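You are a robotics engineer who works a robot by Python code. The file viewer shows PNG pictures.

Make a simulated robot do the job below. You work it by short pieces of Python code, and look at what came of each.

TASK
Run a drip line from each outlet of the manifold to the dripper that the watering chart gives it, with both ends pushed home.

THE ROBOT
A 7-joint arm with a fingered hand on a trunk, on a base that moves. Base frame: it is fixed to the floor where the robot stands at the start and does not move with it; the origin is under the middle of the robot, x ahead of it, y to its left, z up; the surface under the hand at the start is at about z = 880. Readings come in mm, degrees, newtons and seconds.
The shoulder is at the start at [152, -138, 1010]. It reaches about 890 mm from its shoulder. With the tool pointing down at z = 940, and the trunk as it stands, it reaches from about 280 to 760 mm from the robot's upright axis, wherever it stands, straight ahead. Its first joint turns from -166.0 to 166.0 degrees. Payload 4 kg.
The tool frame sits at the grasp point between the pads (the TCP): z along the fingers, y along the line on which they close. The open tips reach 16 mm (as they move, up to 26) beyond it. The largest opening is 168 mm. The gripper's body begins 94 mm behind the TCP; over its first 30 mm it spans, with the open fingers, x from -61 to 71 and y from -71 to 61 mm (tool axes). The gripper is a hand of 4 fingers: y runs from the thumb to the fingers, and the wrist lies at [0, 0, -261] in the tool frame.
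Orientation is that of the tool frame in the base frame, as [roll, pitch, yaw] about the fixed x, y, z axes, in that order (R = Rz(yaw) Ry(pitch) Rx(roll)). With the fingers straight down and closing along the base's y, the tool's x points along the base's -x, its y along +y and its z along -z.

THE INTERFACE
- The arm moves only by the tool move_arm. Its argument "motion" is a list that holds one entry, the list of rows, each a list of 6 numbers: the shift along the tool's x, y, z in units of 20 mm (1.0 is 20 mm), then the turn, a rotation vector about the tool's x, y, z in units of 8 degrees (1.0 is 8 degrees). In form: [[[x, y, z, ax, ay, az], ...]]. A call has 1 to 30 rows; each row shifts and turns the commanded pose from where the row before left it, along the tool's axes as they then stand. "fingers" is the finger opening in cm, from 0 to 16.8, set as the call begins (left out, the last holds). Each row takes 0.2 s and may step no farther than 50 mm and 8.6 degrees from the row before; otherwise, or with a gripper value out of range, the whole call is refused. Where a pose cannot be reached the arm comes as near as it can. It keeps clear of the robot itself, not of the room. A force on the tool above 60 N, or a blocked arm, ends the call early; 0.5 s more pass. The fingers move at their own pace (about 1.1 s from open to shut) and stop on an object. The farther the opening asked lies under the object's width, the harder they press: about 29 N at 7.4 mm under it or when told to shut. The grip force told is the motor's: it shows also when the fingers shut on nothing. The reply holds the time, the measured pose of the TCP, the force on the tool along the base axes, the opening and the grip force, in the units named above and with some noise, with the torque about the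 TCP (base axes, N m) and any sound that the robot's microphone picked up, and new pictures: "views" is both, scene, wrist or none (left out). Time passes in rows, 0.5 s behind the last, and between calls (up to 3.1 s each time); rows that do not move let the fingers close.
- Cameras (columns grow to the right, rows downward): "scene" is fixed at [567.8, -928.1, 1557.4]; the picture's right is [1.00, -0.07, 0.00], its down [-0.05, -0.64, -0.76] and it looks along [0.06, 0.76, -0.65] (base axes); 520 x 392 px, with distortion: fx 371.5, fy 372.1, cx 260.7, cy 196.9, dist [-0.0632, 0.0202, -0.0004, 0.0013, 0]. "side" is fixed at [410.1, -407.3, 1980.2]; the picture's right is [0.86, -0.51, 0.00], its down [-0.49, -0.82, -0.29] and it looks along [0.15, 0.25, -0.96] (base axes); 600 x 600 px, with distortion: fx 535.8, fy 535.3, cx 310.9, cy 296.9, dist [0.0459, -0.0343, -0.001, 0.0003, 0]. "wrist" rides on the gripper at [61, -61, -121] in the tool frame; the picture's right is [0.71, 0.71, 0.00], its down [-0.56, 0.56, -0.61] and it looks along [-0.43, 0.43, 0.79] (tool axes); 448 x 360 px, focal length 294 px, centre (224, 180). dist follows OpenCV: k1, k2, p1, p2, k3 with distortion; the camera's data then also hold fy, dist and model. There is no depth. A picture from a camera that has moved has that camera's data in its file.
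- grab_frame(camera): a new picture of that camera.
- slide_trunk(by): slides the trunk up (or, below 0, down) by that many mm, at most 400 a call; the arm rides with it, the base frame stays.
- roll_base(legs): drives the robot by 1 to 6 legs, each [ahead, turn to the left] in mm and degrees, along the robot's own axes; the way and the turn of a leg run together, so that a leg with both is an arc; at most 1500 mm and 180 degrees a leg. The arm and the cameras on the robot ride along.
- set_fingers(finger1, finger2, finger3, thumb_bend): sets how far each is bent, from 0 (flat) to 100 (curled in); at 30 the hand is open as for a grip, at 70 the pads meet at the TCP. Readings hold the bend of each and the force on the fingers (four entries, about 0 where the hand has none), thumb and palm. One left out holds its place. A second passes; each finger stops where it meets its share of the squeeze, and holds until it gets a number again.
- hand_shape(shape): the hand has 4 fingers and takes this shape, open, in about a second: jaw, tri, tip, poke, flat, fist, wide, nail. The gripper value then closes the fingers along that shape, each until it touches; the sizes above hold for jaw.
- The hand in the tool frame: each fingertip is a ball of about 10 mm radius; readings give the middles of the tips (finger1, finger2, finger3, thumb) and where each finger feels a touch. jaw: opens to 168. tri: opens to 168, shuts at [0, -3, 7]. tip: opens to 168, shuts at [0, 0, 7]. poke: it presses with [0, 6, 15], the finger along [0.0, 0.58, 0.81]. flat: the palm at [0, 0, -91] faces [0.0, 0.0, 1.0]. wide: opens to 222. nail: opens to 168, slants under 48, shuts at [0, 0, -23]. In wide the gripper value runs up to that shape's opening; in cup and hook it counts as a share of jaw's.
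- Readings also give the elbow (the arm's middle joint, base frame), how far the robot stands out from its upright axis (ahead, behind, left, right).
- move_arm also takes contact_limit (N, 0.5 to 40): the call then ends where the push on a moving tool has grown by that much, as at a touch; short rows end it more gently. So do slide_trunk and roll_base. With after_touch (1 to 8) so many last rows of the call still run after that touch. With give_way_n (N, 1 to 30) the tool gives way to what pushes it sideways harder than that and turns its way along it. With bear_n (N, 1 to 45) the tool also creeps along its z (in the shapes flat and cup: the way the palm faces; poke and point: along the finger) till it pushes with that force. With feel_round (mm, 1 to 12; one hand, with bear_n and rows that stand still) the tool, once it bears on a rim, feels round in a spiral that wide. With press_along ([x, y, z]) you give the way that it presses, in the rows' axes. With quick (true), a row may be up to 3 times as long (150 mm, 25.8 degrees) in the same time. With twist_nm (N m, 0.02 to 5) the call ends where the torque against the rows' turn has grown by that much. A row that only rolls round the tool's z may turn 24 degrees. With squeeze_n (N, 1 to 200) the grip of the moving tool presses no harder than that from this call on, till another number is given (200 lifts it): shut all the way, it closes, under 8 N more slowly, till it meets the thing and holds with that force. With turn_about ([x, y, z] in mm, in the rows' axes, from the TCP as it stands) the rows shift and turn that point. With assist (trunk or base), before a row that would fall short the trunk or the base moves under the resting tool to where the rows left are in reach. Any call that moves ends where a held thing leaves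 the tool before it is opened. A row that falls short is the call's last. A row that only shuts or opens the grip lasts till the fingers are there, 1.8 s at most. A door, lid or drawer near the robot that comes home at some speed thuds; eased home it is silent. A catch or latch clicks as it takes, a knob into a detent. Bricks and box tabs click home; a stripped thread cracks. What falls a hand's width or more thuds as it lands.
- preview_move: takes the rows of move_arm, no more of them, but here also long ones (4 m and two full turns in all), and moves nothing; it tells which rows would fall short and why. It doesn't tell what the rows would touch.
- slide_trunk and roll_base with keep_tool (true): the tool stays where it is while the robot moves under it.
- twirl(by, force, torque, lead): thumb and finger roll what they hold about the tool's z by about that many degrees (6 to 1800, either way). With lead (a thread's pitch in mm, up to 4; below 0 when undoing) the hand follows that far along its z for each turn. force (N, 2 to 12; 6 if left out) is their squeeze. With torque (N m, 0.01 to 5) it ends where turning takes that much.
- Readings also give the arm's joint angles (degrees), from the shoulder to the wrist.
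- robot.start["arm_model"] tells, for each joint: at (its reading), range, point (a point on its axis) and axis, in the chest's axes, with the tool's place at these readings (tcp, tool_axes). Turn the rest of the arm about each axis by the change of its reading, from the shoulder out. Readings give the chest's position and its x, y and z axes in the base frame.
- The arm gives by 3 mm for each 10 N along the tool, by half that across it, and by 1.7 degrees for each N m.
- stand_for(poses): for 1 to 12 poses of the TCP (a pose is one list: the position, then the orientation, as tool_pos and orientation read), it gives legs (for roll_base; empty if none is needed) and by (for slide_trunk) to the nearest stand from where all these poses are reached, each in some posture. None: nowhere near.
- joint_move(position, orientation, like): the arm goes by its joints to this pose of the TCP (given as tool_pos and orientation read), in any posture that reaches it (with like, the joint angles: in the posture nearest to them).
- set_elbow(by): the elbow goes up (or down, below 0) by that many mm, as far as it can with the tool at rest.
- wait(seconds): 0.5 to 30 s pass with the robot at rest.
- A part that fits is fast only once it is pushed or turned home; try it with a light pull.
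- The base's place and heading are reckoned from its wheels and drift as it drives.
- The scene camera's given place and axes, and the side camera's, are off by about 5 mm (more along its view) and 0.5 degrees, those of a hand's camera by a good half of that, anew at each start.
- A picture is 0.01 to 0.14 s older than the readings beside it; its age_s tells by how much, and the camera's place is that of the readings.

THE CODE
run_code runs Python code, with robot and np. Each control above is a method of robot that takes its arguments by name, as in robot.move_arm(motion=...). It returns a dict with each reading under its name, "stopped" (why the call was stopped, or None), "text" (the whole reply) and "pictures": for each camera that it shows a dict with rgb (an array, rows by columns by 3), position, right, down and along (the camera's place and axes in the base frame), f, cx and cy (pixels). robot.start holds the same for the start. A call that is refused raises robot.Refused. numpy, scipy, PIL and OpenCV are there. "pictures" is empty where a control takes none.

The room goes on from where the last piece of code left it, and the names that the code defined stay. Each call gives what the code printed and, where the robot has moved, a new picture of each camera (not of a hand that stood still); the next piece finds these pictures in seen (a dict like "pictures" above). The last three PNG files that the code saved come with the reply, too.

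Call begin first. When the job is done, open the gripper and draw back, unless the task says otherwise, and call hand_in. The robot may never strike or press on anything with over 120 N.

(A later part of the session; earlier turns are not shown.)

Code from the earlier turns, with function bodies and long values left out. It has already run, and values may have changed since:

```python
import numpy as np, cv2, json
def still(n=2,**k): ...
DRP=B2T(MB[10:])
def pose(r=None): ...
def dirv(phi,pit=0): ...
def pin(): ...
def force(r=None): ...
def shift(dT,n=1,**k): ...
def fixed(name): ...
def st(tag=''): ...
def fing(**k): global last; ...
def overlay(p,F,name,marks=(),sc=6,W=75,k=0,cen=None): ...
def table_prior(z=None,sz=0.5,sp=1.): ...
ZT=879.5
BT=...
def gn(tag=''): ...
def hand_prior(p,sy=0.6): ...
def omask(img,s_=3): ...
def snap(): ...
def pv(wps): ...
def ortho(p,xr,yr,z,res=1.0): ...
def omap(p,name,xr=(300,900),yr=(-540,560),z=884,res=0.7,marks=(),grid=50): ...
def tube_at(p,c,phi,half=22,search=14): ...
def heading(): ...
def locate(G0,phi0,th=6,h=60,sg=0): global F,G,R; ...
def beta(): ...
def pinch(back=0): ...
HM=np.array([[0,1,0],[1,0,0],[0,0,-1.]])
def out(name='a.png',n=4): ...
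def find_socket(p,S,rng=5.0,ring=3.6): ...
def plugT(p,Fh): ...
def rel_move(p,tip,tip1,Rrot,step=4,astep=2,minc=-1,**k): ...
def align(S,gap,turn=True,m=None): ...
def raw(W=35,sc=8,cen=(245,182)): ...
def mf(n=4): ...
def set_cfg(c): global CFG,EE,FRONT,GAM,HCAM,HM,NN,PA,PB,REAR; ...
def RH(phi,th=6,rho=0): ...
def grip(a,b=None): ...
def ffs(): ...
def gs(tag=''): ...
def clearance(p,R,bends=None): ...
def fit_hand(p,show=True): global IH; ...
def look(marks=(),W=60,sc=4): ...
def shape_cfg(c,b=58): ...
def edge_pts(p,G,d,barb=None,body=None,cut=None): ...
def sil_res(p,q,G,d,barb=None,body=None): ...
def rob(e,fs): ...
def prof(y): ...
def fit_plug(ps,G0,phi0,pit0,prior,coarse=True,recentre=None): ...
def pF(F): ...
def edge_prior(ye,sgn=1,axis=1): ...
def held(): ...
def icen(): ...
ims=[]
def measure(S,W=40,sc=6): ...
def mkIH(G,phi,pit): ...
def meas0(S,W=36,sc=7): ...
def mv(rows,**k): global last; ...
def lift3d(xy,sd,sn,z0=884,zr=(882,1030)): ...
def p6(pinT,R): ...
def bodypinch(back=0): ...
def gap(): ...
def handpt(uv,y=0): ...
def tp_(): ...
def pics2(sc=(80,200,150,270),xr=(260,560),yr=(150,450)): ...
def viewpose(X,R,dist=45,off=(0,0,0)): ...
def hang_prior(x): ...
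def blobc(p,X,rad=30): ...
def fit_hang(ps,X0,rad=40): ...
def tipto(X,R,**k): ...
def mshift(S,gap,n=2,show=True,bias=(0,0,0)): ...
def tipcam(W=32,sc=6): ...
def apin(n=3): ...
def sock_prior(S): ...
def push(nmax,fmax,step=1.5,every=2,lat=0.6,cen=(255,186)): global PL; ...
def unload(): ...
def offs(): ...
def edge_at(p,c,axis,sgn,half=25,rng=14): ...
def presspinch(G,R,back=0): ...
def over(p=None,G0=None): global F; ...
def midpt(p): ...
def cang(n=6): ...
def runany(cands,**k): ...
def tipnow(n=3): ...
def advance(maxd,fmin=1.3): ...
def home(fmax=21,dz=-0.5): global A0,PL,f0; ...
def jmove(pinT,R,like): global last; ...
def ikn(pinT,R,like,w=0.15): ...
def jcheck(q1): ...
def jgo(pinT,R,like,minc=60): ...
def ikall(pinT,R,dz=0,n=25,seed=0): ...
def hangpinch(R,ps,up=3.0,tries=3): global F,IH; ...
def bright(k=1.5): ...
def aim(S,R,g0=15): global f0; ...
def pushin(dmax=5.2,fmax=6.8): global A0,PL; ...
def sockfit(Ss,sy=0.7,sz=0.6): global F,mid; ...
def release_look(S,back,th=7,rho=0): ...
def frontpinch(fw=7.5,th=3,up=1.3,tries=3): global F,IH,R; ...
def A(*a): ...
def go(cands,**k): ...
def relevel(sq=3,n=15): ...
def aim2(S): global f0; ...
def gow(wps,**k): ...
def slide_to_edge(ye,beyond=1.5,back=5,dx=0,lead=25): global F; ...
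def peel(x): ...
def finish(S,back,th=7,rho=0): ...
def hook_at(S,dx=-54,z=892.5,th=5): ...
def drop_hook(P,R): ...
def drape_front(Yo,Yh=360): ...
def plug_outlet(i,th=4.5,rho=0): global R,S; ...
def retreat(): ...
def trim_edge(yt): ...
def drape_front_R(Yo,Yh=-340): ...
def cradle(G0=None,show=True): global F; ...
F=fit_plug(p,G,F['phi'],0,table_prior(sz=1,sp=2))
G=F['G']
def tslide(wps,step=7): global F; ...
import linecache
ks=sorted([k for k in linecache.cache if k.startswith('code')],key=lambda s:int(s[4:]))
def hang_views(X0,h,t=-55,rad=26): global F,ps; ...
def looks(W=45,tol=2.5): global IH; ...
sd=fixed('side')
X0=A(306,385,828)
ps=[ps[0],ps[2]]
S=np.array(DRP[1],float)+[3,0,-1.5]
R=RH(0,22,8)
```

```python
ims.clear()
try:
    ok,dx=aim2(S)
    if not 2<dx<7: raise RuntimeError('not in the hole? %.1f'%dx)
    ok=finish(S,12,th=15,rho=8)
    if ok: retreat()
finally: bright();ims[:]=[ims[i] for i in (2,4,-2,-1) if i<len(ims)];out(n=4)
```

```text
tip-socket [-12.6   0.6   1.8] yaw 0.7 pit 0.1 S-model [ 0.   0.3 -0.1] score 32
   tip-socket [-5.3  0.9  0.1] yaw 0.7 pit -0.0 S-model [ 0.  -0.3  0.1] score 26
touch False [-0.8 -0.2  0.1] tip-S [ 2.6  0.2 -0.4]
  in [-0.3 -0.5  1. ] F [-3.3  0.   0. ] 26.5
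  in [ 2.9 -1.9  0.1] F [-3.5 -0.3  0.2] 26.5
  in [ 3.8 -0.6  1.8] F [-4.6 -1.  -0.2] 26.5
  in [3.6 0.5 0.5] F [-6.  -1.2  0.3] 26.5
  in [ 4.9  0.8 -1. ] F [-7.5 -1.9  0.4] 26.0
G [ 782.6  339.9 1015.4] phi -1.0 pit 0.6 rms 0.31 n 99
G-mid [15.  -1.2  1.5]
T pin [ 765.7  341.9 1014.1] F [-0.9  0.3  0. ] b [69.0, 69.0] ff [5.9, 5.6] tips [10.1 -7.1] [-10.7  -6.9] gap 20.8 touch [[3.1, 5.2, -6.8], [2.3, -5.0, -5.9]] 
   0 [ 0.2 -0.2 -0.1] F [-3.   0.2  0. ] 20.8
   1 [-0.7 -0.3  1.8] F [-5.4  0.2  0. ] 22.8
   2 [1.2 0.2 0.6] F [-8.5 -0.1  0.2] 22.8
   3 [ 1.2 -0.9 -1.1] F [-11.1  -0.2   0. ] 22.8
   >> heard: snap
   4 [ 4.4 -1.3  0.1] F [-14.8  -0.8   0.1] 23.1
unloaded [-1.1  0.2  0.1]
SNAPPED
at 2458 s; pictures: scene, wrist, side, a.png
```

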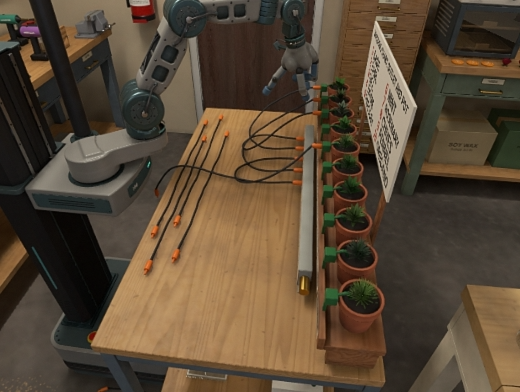

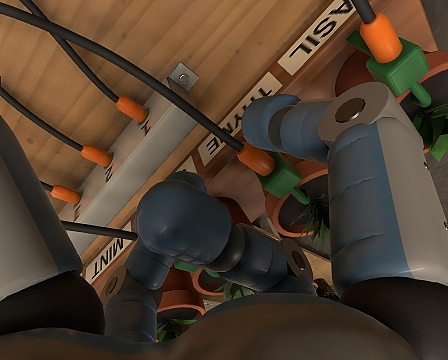

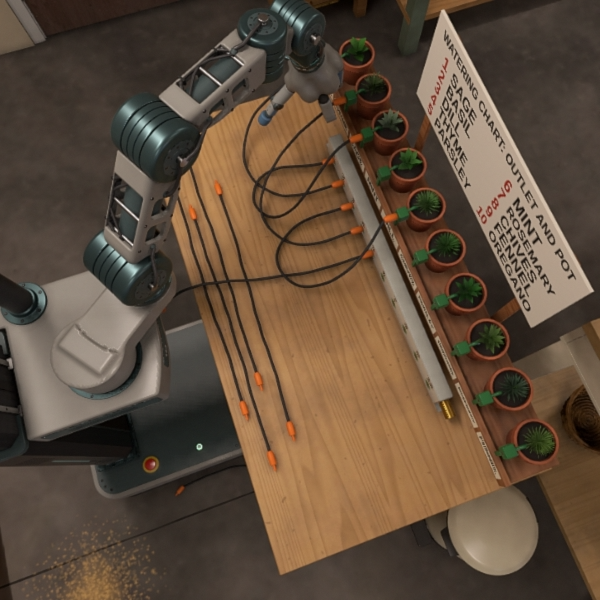

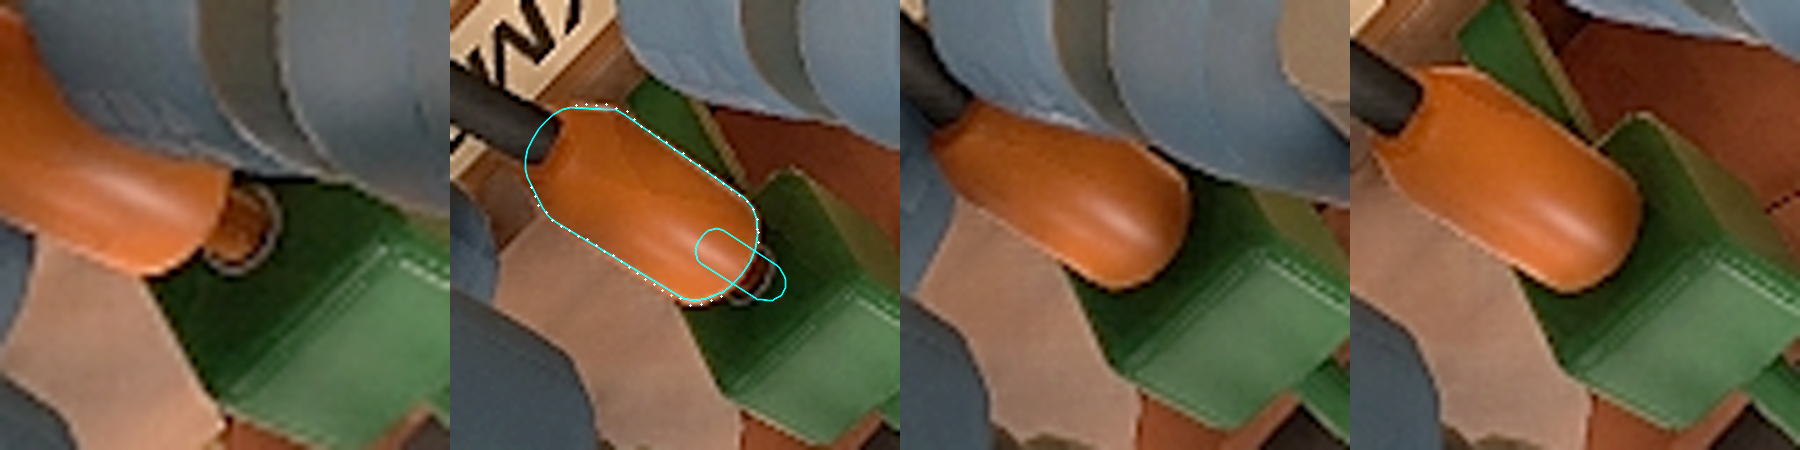

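```python
go([(pin()+[-25,0,50],RH(0,18,5)),(A(560,150,1140),RH(-20,12)),(A(500,-150,1060),RH(-60,3)),(A(467,-252,990),RH(-90,0))],step=35);st()
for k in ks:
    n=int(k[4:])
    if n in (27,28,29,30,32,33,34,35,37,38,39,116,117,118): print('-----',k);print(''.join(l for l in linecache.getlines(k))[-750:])
print(BT)
```

```text
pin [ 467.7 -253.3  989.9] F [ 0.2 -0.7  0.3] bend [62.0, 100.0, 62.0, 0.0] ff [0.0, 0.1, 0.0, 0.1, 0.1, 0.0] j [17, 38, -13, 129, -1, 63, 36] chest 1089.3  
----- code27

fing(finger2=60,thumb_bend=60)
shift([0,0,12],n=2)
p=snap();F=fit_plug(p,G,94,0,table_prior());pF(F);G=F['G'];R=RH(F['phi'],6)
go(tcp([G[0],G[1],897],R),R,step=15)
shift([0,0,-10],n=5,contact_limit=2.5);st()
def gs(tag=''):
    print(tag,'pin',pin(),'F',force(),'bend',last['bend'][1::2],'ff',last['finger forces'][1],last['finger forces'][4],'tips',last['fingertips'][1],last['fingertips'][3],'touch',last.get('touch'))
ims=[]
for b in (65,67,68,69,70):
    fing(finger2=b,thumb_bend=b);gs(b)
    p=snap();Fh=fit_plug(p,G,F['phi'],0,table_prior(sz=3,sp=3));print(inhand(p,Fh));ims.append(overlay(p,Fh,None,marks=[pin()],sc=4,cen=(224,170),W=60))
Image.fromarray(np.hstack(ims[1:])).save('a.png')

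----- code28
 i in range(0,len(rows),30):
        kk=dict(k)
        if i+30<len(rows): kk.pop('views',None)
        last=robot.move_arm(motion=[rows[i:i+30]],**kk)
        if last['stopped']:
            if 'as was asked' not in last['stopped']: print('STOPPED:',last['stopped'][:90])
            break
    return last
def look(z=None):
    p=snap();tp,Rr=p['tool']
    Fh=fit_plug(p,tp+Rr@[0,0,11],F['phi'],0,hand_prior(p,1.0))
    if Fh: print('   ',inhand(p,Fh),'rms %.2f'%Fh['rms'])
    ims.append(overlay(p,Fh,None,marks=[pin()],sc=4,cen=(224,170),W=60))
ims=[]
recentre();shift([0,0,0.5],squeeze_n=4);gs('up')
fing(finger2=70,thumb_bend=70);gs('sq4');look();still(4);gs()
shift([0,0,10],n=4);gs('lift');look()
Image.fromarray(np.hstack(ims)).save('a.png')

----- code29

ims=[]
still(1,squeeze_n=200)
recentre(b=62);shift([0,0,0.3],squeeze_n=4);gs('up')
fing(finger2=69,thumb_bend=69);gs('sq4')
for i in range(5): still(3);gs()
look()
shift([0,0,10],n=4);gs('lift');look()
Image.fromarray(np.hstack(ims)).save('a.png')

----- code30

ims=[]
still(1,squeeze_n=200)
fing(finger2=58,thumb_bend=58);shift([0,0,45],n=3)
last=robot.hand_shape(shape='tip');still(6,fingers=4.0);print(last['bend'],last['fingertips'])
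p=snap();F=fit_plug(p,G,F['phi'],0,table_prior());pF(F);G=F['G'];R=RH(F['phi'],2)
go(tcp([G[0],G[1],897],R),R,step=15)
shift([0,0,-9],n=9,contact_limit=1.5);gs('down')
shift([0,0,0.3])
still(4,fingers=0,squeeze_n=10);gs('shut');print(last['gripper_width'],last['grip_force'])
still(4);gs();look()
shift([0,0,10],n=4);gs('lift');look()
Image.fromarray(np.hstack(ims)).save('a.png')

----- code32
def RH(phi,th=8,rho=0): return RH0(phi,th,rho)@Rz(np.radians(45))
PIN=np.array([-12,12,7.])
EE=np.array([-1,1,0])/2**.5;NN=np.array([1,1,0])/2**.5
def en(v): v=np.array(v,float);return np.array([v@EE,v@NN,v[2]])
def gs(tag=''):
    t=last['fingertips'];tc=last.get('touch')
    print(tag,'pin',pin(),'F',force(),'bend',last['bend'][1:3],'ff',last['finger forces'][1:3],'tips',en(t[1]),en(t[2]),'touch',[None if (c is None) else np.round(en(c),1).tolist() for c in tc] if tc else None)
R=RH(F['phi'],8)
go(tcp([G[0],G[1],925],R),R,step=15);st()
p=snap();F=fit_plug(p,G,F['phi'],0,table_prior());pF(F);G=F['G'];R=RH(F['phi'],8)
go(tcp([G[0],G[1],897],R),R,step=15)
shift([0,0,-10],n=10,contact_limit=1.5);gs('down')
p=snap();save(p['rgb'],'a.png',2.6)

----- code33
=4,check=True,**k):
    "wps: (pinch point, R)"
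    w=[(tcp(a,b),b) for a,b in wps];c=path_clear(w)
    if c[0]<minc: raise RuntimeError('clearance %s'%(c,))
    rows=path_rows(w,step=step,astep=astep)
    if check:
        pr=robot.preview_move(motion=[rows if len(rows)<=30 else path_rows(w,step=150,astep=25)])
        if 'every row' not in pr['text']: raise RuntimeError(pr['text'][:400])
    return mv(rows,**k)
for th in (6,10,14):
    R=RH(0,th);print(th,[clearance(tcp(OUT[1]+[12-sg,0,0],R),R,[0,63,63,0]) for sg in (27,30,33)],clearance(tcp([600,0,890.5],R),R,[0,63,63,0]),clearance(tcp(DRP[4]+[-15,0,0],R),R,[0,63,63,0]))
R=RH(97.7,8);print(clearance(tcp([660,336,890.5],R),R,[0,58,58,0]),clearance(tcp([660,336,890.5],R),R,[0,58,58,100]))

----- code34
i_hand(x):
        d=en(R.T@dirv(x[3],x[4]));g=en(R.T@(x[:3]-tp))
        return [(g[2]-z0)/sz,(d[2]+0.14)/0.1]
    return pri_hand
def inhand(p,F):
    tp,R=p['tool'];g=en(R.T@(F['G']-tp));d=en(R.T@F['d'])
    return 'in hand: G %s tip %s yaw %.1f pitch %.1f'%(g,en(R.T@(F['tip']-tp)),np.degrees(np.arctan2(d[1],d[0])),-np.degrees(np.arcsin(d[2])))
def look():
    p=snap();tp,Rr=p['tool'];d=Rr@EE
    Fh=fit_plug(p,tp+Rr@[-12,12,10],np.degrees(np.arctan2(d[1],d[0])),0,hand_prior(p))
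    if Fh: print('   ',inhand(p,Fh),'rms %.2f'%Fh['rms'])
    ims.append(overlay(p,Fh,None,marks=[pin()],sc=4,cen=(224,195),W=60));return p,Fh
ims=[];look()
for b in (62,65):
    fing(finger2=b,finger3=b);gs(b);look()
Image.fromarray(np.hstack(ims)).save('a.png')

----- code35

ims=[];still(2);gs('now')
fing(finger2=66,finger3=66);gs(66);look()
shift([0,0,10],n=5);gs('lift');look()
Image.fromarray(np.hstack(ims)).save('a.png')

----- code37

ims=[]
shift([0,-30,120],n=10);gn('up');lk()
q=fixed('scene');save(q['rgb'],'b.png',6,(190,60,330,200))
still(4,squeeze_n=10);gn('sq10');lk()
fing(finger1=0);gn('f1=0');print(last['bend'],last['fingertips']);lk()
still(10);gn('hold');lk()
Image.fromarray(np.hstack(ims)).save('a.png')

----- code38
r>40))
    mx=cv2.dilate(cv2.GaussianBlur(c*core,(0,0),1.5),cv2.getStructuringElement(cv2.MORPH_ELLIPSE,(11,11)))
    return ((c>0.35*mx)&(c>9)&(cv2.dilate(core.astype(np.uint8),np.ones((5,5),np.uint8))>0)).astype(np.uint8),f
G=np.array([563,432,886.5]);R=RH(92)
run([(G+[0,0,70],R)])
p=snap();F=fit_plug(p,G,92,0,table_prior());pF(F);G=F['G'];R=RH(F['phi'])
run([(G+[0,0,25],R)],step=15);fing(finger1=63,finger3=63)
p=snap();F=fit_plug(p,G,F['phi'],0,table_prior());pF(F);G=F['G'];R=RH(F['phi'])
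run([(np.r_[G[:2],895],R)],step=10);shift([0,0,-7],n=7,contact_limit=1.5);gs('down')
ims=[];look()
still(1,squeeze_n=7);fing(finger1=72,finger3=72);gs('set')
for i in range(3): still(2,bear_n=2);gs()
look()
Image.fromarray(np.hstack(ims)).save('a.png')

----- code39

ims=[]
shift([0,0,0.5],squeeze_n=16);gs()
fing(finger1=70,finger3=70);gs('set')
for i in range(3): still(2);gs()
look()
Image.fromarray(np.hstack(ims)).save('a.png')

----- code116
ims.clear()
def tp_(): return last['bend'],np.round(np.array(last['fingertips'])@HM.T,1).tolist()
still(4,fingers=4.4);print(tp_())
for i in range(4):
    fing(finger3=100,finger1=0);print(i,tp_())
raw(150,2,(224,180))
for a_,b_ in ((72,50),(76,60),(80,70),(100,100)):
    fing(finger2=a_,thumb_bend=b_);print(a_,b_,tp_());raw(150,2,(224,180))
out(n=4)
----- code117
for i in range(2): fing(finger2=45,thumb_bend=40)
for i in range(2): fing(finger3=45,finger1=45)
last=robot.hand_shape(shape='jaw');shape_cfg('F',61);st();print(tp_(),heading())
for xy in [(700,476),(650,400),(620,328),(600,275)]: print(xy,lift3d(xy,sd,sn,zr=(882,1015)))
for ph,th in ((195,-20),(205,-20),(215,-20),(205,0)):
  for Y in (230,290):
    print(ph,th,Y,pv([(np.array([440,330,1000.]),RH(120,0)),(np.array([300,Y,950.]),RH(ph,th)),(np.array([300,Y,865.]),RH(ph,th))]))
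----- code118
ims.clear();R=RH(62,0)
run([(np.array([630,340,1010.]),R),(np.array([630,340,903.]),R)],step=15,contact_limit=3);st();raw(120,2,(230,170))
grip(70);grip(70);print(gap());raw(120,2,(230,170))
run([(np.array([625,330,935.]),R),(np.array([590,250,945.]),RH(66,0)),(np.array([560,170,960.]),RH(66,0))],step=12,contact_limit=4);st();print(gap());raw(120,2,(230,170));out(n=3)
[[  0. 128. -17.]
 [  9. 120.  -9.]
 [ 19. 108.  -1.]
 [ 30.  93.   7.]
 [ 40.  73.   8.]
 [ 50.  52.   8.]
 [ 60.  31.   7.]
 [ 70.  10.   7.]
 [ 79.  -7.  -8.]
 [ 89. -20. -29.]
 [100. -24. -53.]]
at 2463 s; pictures: scene, wrist, side
```

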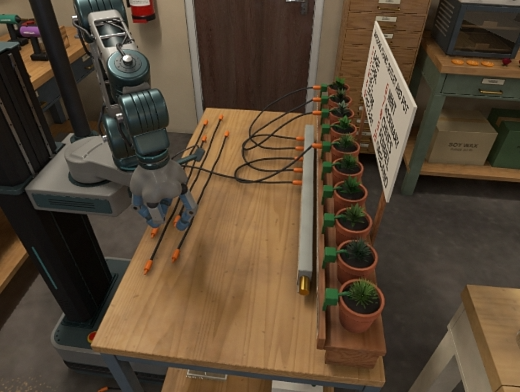

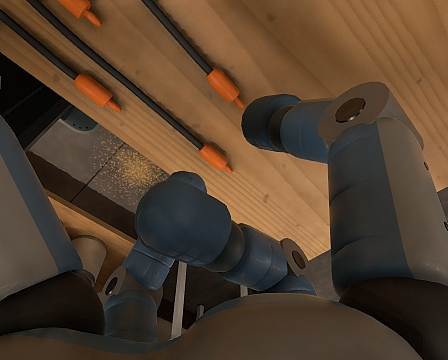

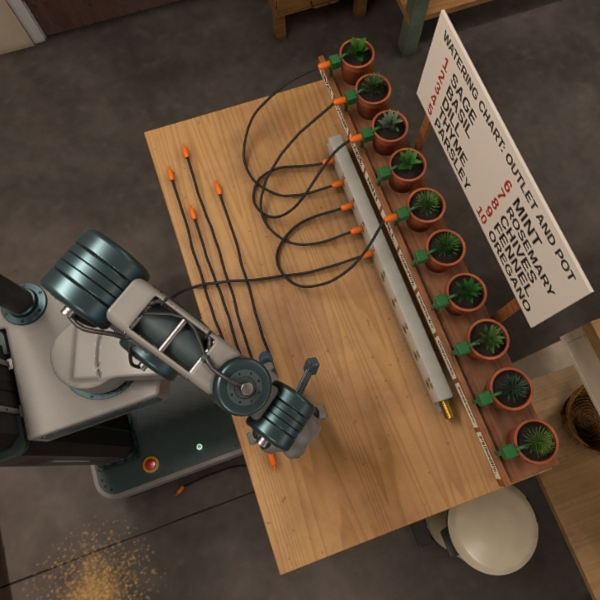

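```python
ims.clear();locate((467,-252),-92,th=0,h=55);presspinch(G,R,4)
tslide([(500,-300,-70),(535,-350,-72)],step=7)
grip(64);shift([0,0,70],n=5);p=snap();F=fit_plug(p,F['G'],F['phi'],0,table_prior(sz=1,sp=2));pF(F);G=F['G'].copy()
for i in range(3): fing(finger2=45,thumb_bend=30,finger1=40,finger3=40)
last=robot.hand_shape(shape='nail');ims.clear()
for op in (4.8,3.6,2.6,2.0,1.4,0.6):
    still(5,fingers=op,squeeze_n=200);print(op,last['gripper_width'],last['bend'],last['fingertips'])
    if op in (2.6,1.4): raw(170,2,(224,180))
still(4,fingers=2.6);out(n=2)
```

```text
G [ 469.4 -251.7  885.1] phi -92.2 pit -0.4 rms 0.25 n 89
G [ 468.8 -252.3  886.9] phi -92.7 pit -0.3 rms 0.26 n 117
held pin [ 469.  -249.1  892.9] F [-0.7  0.5  2.3] b [67.0, 68.0] ff [6.4, 4.4] tips [14.  -8.8] [-12.6  -7.7] gap 26.6 touch [[0.8, 10.1, -14.4], [0.2, -4.8, -10.2]] 
G [ 500.7 -301.3  887. ] phi -70.6 pit 0.5 rms 0.21 n 82
   F [-1.   1.2  3.1] ff [7.0, 4.6] G-mid along 1.5
G [ 535.1 -350.1  886.6] phi -72.0 pit -0.3 rms 0.20 n 83
   F [-0.3  1.   3.2] ff [6.7, 4.4] G-mid along 1.1
G [ 534.3 -351.7  885.9] phi -72.9 pit -0.3 rms 0.33 n 81
4.8 48.3 [4.0, 64.0, 4.0, 45.0] [[123.9, -0.2, -13.2], [0.2, 32.6, -23.6], [-125.3, 0.1, -12.6], [0.0, -33.9, -21.5]]
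3.6 35.2 [5.0, 68.0, 5.0, 45.0] [[124.0, 0.4, -11.6], [-0.5, 27.2, -22.3], [-124.4, -0.3, -11.6], [0.1, -28.0, -23.1]]
2.6 26.6 [4.0, 71.0, 4.0, 47.0] [[124.4, -0.1, -12.4], [-0.6, 21.9, -22.6], [-123.8, 0.0, -13.1], [-0.2, -22.7, -24.6]]
2.0 20.0 [4.0, 73.0, 4.0, 50.0] [[124.4, -0.1, -12.4], [0.3, 18.5, -23.3], [-123.8, 0.0, -13.1], [-0.8, -19.5, -24.7]]
1.4 13.4 [5.0, 75.0, 4.0, 53.0] [[124.4, -0.1, -12.4], [-0.2, 16.1, -23.7], [-123.8, 0.0, -13.1], [-0.1, -16.0, -22.6]]
0.6 5.7 [5.0, 76.0, 5.0, 56.0] [[124.4, -0.1, -12.4], [0.0, 12.4, -24.4], [-124.8, 0.2, -12.8], [-0.2, -13.1, -22.6]]
at 2502 s; pictures: scene, wrist, side, a.png
```

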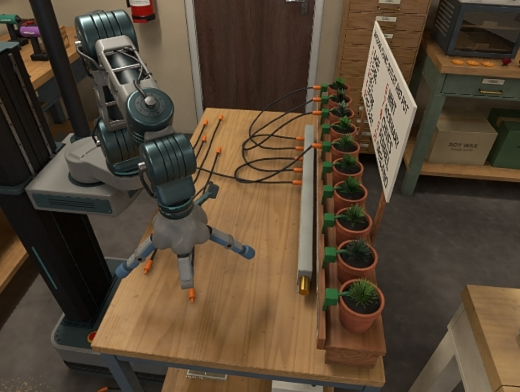

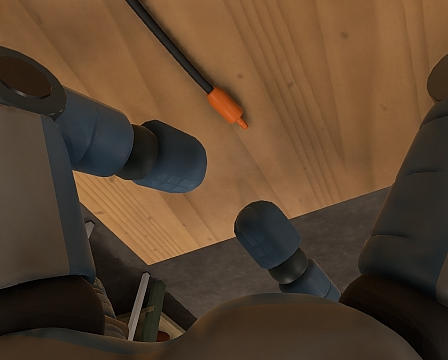

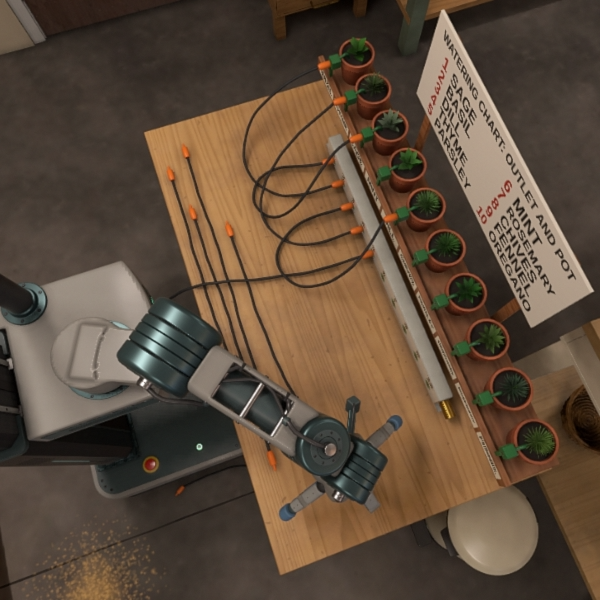

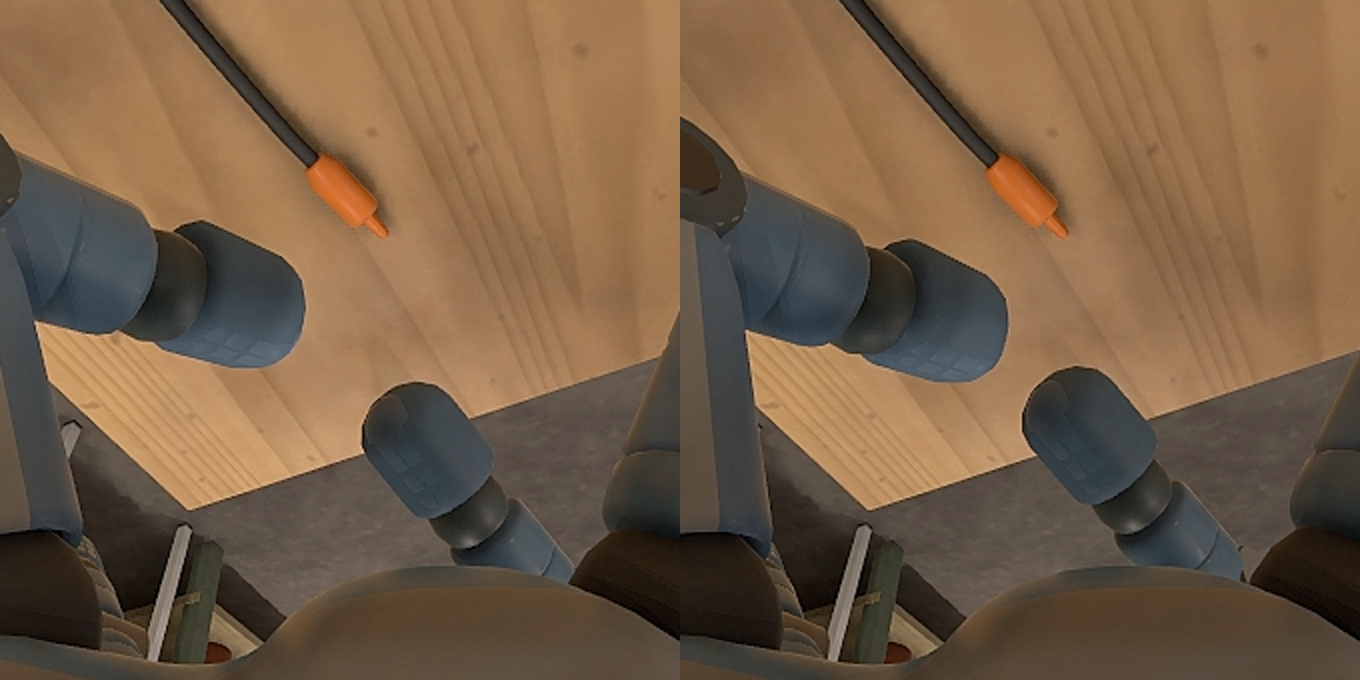

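```python
tp,Rr=pose();print(tp)
shift(A(600,-410,tp[2])-tp,n=4);tp,Rr=pose();shift([0,0,885-tp[2]],n=6,contact_limit=3)
shift([0,0,-14],n=14,contact_limit=2)
def gn(tag=''):
    tp,Rr=pose();t=np.array(last['fingertips']);w=tp+t@Rr.T
    print(tag,'tcp',tp,'F',force(),'w',last['gripper_width'],'ff',last['finger forces'],'tip z',w[:,2].round(1),'bend',last['bend'],last.get('stopped') or '')
still(2);gn('touch')
for b in (3,6,10,14):
    still(8,bear_n=b);gn(b)
ims.clear();raw(170,2,(224,180));out()
shift([0,0,70],n=7);gn('up')
```

```text
[ 533.9 -349.1  967.6]
touch tcp [ 600.  -411.   876.7] F [ 0.3 -0.2  1.2] w 25.6 ff [0.9, 0.0, 0.5, 0.1, 0.0, 0.1] tip z [889.9 900.4 889.6 900.1] bend [4.0, 72.0, 4.0, 48.0] 
3 tcp [ 600.8 -411.2  874.3] F [0.2 0.1 2.2] w 25.6 ff [2.1, 0.1, 0.9, 0.0, 0.1, 0.0] tip z [887.7 898.  888.2 897.7] bend [5.0, 72.0, 0.0, 48.0] 
6 tcp [ 600.5 -411.6  874.1] F [-0.7  0.   5.7] w 25.6 ff [3.1, 0.0, 3.8, 0.1, 0.0, 0.0] tip z [886.8 897.8 887.7 897.4] bend [3.0, 72.0, 4.0, 48.0] 
10 tcp [ 598.7 -413.   873.4] F [-0.5 -0.2  8.9] w 25.6 ff [4.4, 0.1, 5.7, 0.1, 0.1, 0.0] tip z [887.2 897.2 888.4 896.6] bend [2.0, 72.0, 6.0, 48.0] 
14 tcp [ 600.8 -410.6  873.6] F [-0.5 -0.3 14. ] w 25.6 ff [7.4, 0.0, 7.3, 0.0, 0.0, 0.0] tip z [886.3 897.5 887.  896.7] bend [4.0, 72.0, 3.0, 48.0] 
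up tcp [ 600.8 -410.8  937.7] F [ 0.2 -0.3 -0.2] w 25.6 ff [0.0, 0.1, 0.0, 0.1, 0.1, 0.0] tip z [950.  961.5 949.7 961. ] bend [4.0, 72.0, 5.0, 48.0]
at 2521 s; pictures: scene, wrist, side, a.png
```

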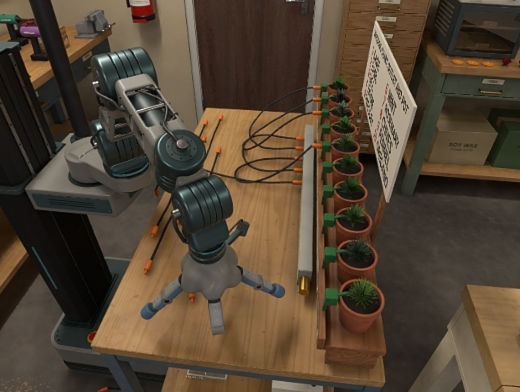

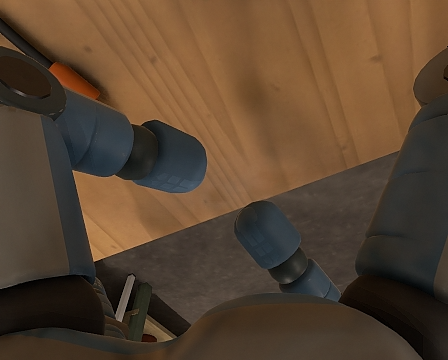

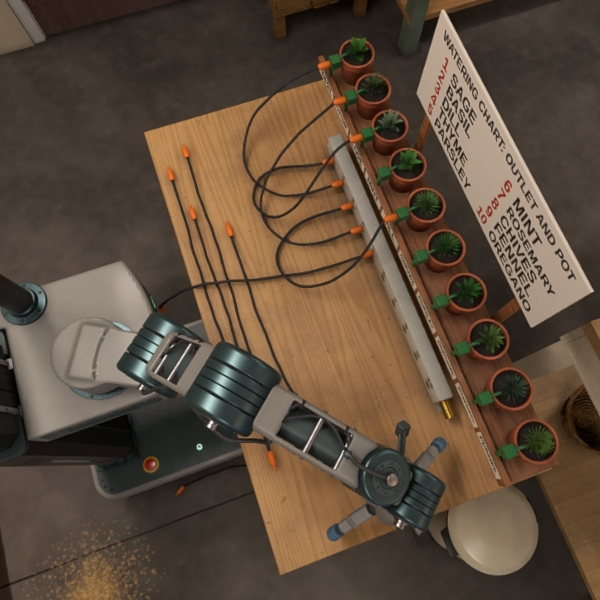

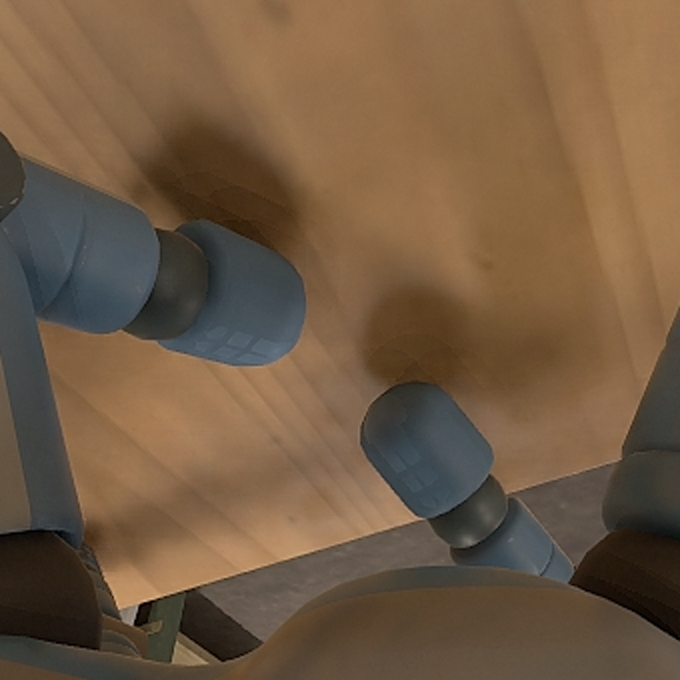

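```python
shift([0,0,30],n=3)
for i in range(2): fing(finger2=45,thumb_bend=40)
for i in range(2): fing(finger3=45,finger1=45)
last=robot.hand_shape(shape='jaw');shape_cfg('F',60);st()
ims.clear();locate(G[:2],-73,th=0,h=55)
def gw(tag=''):
    tp,Rr=pose();t=np.array(last['fingertips']);w=tp+t@Rr.T;tc=last.get('touch') or [None]*4
    print(tag,'F',force(),'b',[last['bend'][PA],last['bend'][PB]],'ff',ffs(),'tip z',w[[PA,PB],2].round(1),'gap',gap()[0],'touch',[np.round(HM@c,1).tolist() for c in tc if c])
g=G.copy();grip(66)
go([(np.r_[g[:2],903],R),(np.r_[g[:2],896],R)],step=8,minc=-20);shift([0,0,-8],n=8,contact_limit=1.5);gw('touch')
still(1,squeeze_n=200)
for b in (4,8,12): still(6,bear_n=b);gw(b)
over();out(n=2)
```

```text
pin [ 601.2 -410.2  959.9] F [ 0.2 -0.2 -0.2] bend [60.0, 100.0, 60.0, 0.0] ff [0.0, 0.1, 0.0, 0.0, 0.1, 0.0] j [28, 20, 30, 82, 0, 68, 23] chest 1090.2  
G [ 534.2 -352.3  884.6] phi -74.2 pit -1.1 rms 0.23 n 121
G [ 534.2 -351.6  885.9] phi -74.3 pit -1.2 rms 0.24 n 120
touch F [-0.2  0.7  0.6] b [67.0, 66.0] ff [0.0, 0.3] tip z [891.4 890.9] gap 35.9 touch []
4 F [-0.1  0.3  3.8] b [66.0, 66.0] ff [5.6, 1.0] tip z [891.  891.6] gap 36.4 touch [[-1.3, 18.0, -18.7], [-2.1, -18.1, -18.5]]
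8 F [0.8 0.7 7.7] b [67.0, 66.0] ff [6.3, 4.2] tip z [891.5 891. ] gap 33.1 touch [[-1.4, 16.6, -17.3], [-1.9, -19.1, -18.1]]
12 F [ 0.3  0.3 10.2] b [65.0, 67.0] ff [4.4, 6.9] tip z [890.9 889.8] gap 35.9 touch [[-0.6, 22.2, -16.2], [-0.9, -16.0, -17.1]]
G [ 533.  -351.8  886.7] phi -75.6 pit -0.8 rms 0.22 n 113
at 2549 s; pictures: scene, wrist, side, a.png
```

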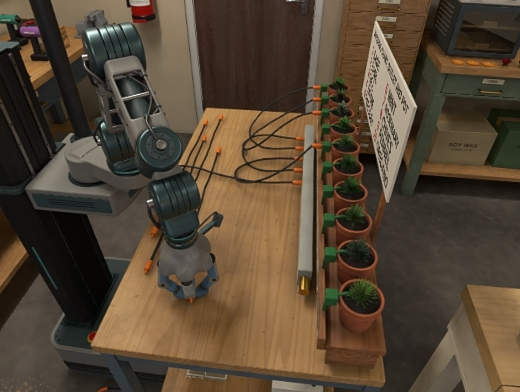

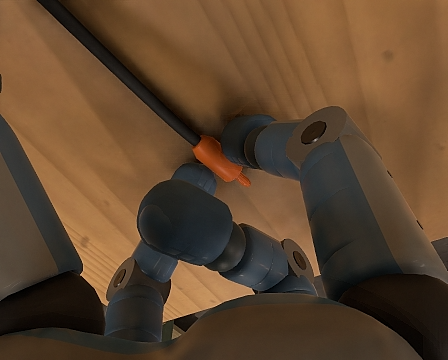

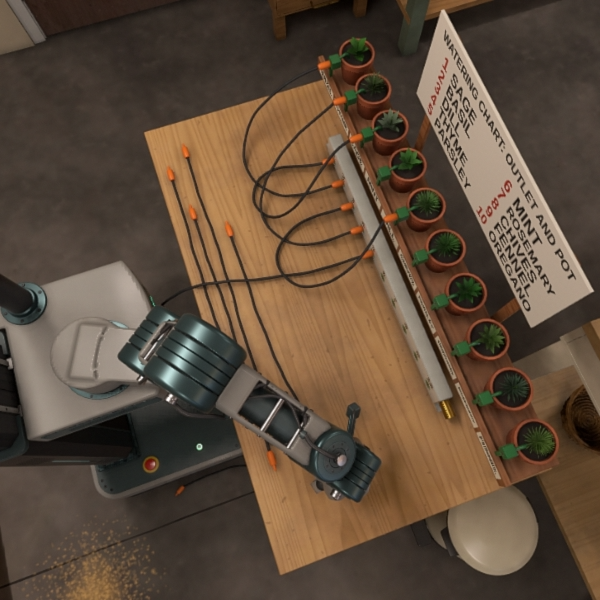

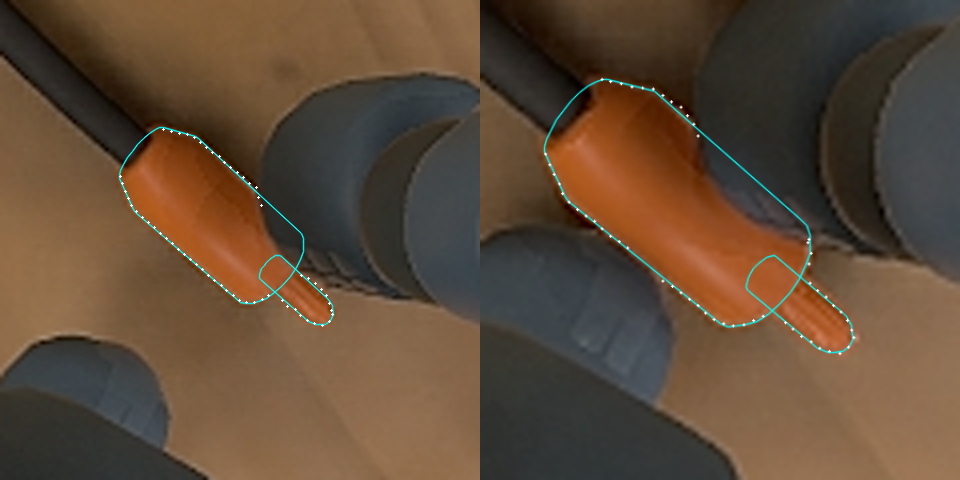

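```python
ims.clear();shift([0,0,32],n=6);grip(52)
for i in range(3): fing(finger2=60)
grip(64);print(np.round(np.array(last['fingertips'])@HM.T,1),last['bend'])
R=RH(F['phi'],8);d=dirv(F['phi']);G=F['G'].copy()
go([(G-d*6+[0,0,22],R)],step=8,minc=-20)
p=snap();F=fit_plug(p,G,F['phi'],0,table_prior(sz=1,sp=2));pF(F);G=F['G'].copy();ims.append(overlay(p,F,None,sc=4,W=70))
tp,Rr=p['tool'];w=tp+p['tips']@Rr.T;print([( round(float((x-G)@d),1),round(float((x-G)@dirv(F['phi']+90)),1),round(x[2]-ZT,1)) for x in w]);out()
```

```text
STOPPED: stopped in row 2: the held thing left the tool; the commanded pose is now the measured one
[[  -0.1   37.1  -11.2]
 [  29.8    0.5   -7.7]
 [   0.3  -22.1   -7.1]
 [-125.8   -0.4   15.1]] [56.0, 60.0, 64.0, 0.0]
G [ 531.2 -358.8  886.3] phi -81.8 pit -0.2 rms 0.18 n 119
[(-11.4, 30.5, np.float64(21.8)), (17.1, 3.4, np.float64(28.7)), (-12.3, -22.2, np.float64(25.6)), (-140.1, -13.9, np.float64(30.4))]
at 2557 s; pictures: scene, wrist, side, a.png
```

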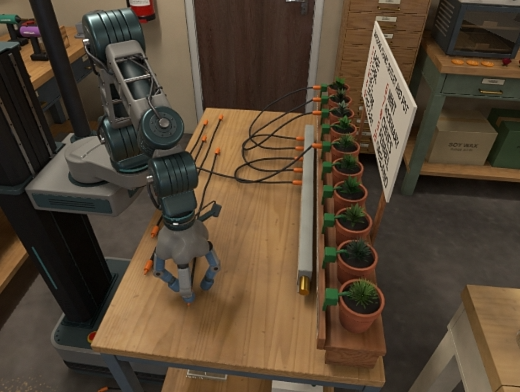

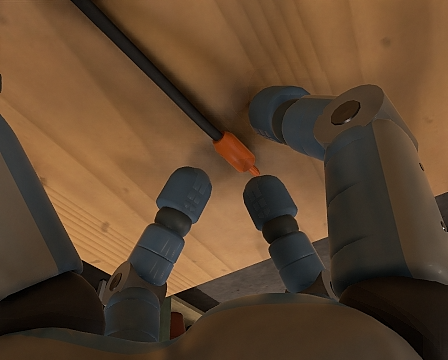

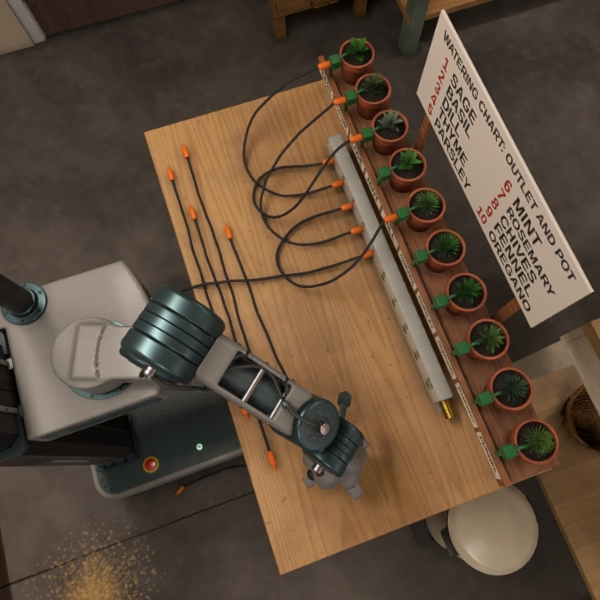

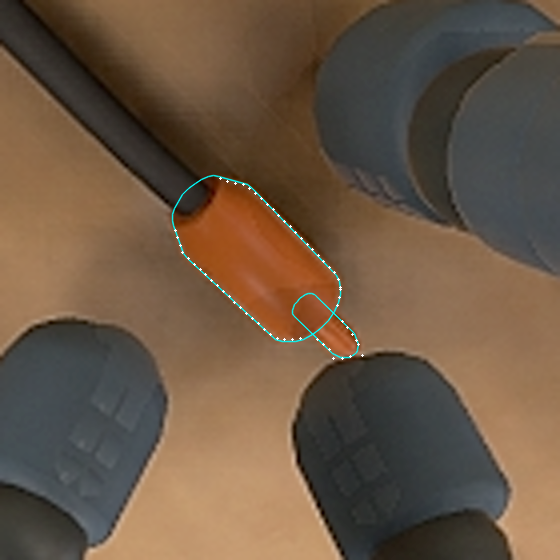

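```python
def shiftr(dT,n=1,**k):
    "shift, resuming after a spurious 'left the tool' stop"
    t=pose()[0]+np.array(dT,float);r=shift(dT,n,**k)
    for i in range(4):
        if not(r['stopped'] and 'left the' in r['stopped']): break
        e=t-pose()[0];r=shift(e,max(1,int(n*np.linalg.norm(e)/max(np.linalg.norm(dT),1e-6))),**k)
    return r
def rel(p,G,phi,z0):
    tp,Rr=p['tool'];w=tp+p['tips']@Rr.T
    return np.array([((x-G)@dirv(phi),(x-G)@dirv(phi+90),x[2]-z0) for x in w])
ims.clear();grip(65);grip(65);R=RH(F['phi'],8);d=dirv(F['phi'])
go([(G-d*4+[0,0,19],R)],step=8,minc=-20)
p=snap();F=fit_plug(p,G,F['phi'],0,table_prior(sz=1,sp=2));pF(F);G=F['G'].copy();ph=F['phi'];r=rel(p,G,ph,ZT);print(r[:3].round(1))
shift(dirv(ph)*(25.5-r[1,0])-dirv(ph+90)*r[1,1])
for i in range(9):
    shift([0,0,-1.5],n=2);f=mf(2);p=snap();F=fit_plug(p,F['G'],F['phi'],F['pit'],lambda x:[(x[2]-ZT-7+15*np.sin(np.radians(min(x[4],0))))/1.0,x[4]/30],recentre=False);r=rel(p,G,ph,ZT)
    print('F',f,'ff',last['finger forces'][:5],'f2',r[1].round(1),'h13',r[[0,2],2].round(1),'G',(F['G']-G).round(1),'pit %.1f yaw %.1f rms %.2f'%(F['pit'],F['phi']-ph,F['rms']));ims.append(overlay(p,F,None,sc=4,W=55))
    if f[2]>2.5 or F['pit']<-15: break
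out(n=4)
```

```text
G [ 531.3 -358.1  887. ] phi -81.5 pit -0.1 rms 0.28 n 107
[[ -4.4  21.1  27.6]
 [ 25.3   2.1  30.7]
 [ -5.  -18.3  26.9]]
F [-0.1  0.1 -0.2] ff [0.1, 0.1, 0.1, 0.0, 0.0] f2 [25.2 -0.4 28.9] h13 [25.8 25.2] G [-0.3  0.2 -0.2] pit 0.8 yaw 0.6 rms 0.25
F [ 0.   0.6 -0.4] ff [0.1, 0.0, 0.1, 0.0, 0.0] f2 [25.5 -0.3 26.9] h13 [23.8 23.2] G [0.4 0.7 0.1] pit -1.3 yaw -0.2 rms 0.25
F [-0.1 -0.  -0.3] ff [0.0, 0.0, 0.0, 0.1, 0.1] f2 [23.8 -1.5 25.5] h13 [22.5 21.7] G [-0.9  1.5 -0.1] pit -0.9 yaw -0.0 rms 0.23
F [-0.1 -0.2  0. ] ff [0.0, 0.0, 0.0, 0.1, 0.0] f2 [23.9  0.1 24.6] h13 [21.6 21. ] G [ 0.3  1.2 -0.1] pit 0.2 yaw 0.3 rms 0.26
F [ 0.1  0.3 -0.2] ff [0.0, 0.1, 0.0, 0.0, 0.1] f2 [24.8 -1.1 22.8] h13 [19.7 19.1] G [-0.6  0.5 -0.2] pit -0.3 yaw 0.1 rms 0.25
F [ 0.4 -0.1  0.2] ff [0.0, 0.0, 0.0, 0.1, 0.1] f2 [25.1 -0.9 21.7] h13 [18.7 18.1] G [-0.4  1.2 -0.2] pit -0.2 yaw 0.0 rms 0.25
F [-0.2  0.   0.2] ff [0.1, 0.0, 0.0, 0.0, 0.0] f2 [25.1  0.  20.7] h13 [17.7 17. ] G [ 0.4  1.3 -0.1] pit 0.5 yaw 0.4 rms 0.26
F [0.1 0.  0.2] ff [0.0, 0.1, 0.1, 0.0, 0.0] f2 [25.4 -0.8 17.6] h13 [14.5 13.9] G [0.3 0.7 0.3] pit -1.8 yaw -0.2 rms 0.27
F [-0.2  0.2 -0.4] ff [0.0, 0.0, 0.0, 0.0, 0.1] f2 [24.8 -0.3 17.7] h13 [14.6 13.9] G [0.5 1.  0.8] pit -1.8 yaw -0.6 rms 0.29
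at 2574 s; pictures: scene, wrist, side, a.png
```

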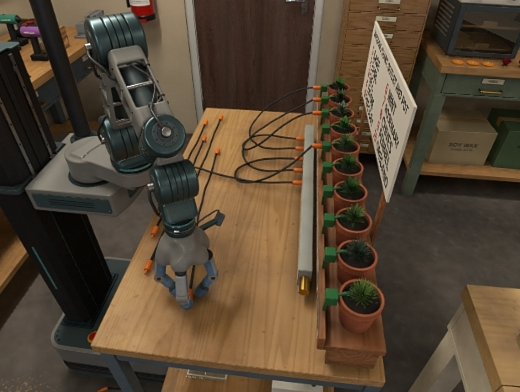

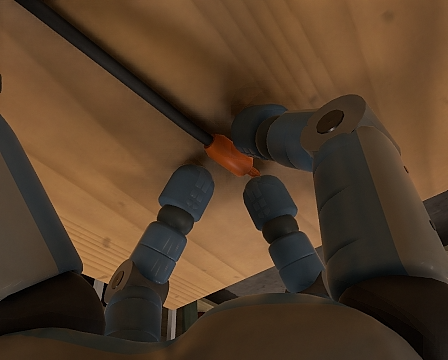

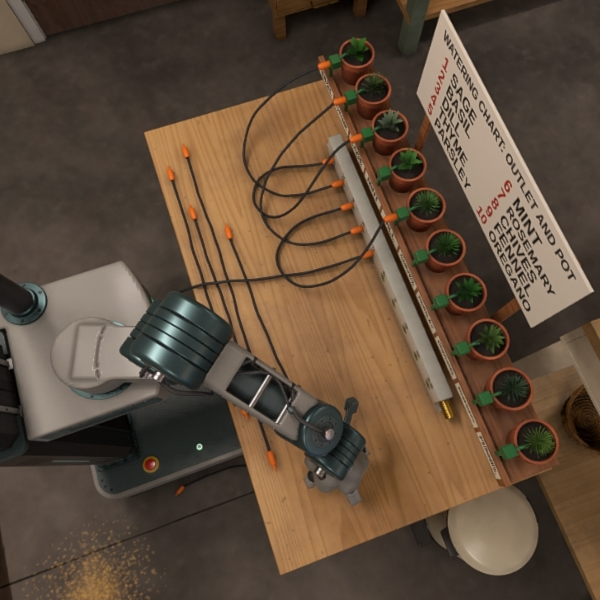

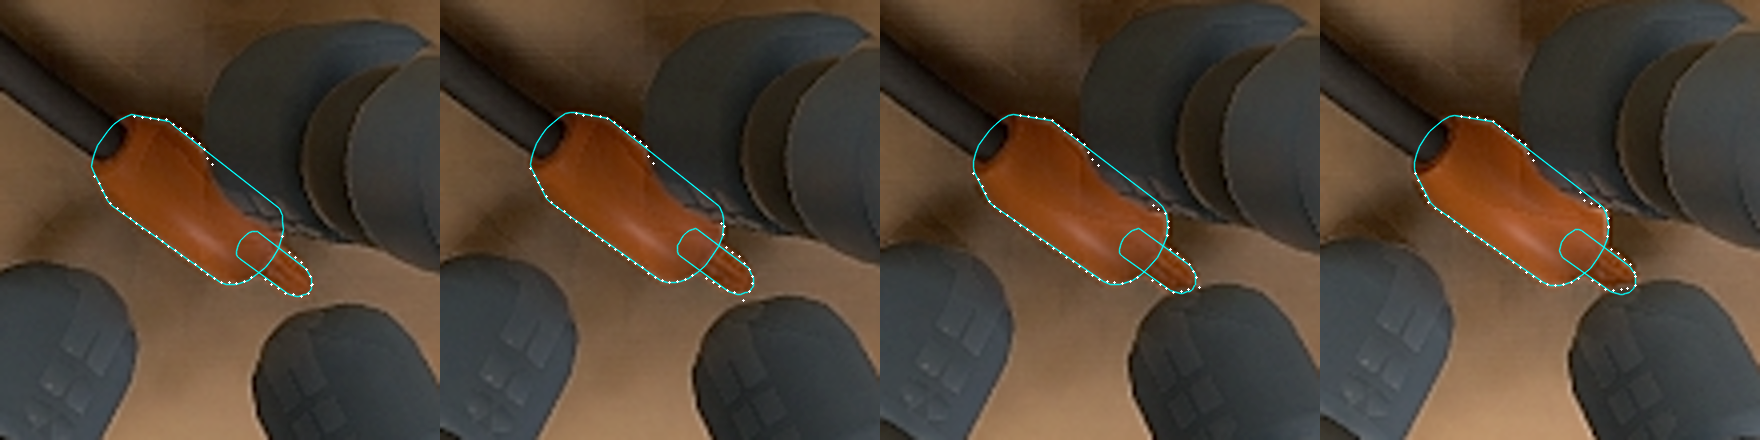

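```python
def lev_state(z0=None):
    global F
    z0=ZT if z0 is None else z0
    f=mf(2);p=snap();F=fit_plug(p,F['G'],F['phi'],F['pit'],lambda x:[(x[2]-z0-7+15*np.sin(np.radians(min(x[4],0))))/1.0,x[4]/30],recentre=False);r=rel(p,G,ph,z0)
    print('F',f,'ff',last['finger forces'][:5],'f2',r[1].round(1),'h13',r[[0,2],2].round(1),'G',(F['G']-G).round(1),'pit %.1f yaw %.1f rms %.2f'%(F['pit'],F['phi']-ph,F['rms']),[np.round(HM@c,1).tolist() for c in (last.get('touch') or []) if c]);ims.append(overlay(p,F,None,sc=4,W=55));return f,r
ims.clear();shift(-dirv(ph)*1.5)
for i in range(5):
    shift([0,0,-1.0],n=2);f,r=lev_state()
    if f[2]>2.5 or F['pit']<-15: break
out(n=4)
```

```text
F [-0.1  0.2  0.6] ff [0.1, 0.6, 0.0, 0.0, 0.1] f2 [25.6 -1.7 16.6] h13 [13.3 12.6] G [-0.1 -0.5 -0.2] pit 1.4 yaw 2.3 rms 0.30 [[26.6, 2.8, -15.4]]
F [ 0.1 -0.1  0.8] ff [0.3, 0.1, 0.1, 0.0, 0.0] f2 [21.2 -1.  17.4] h13 [12.4 12.5] G [ 3.1  3.  -0.1] pit 27.5 yaw 19.1 rms 0.30 [[-5.1, 21.0, -18.7]]
F [-0.3 -0.2  2.1] ff [3.6, 0.0, 0.1, 0.1, 0.0] f2 [24.   1.7 17.6] h13 [12.6 12.8] G [2.8 3.2 0.2] pit 0.4 yaw 4.1 rms 0.26 [[-5.9, 20.1, -19.0]]
F [-0.7  0.2  4.1] ff [0.6, 0.0, 2.8, 0.0, 0.1] f2 [23.3 -1.5 15.2] h13 [11.3 12.9] G [2.2 4.1 0.6] pit -1.0 yaw 5.3 rms 0.25 [[-6.1, 21.1, -17.4], [-5.9, -20.1, -17.2]]
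at 2585 s; pictures: scene, wrist, side, a.png
```

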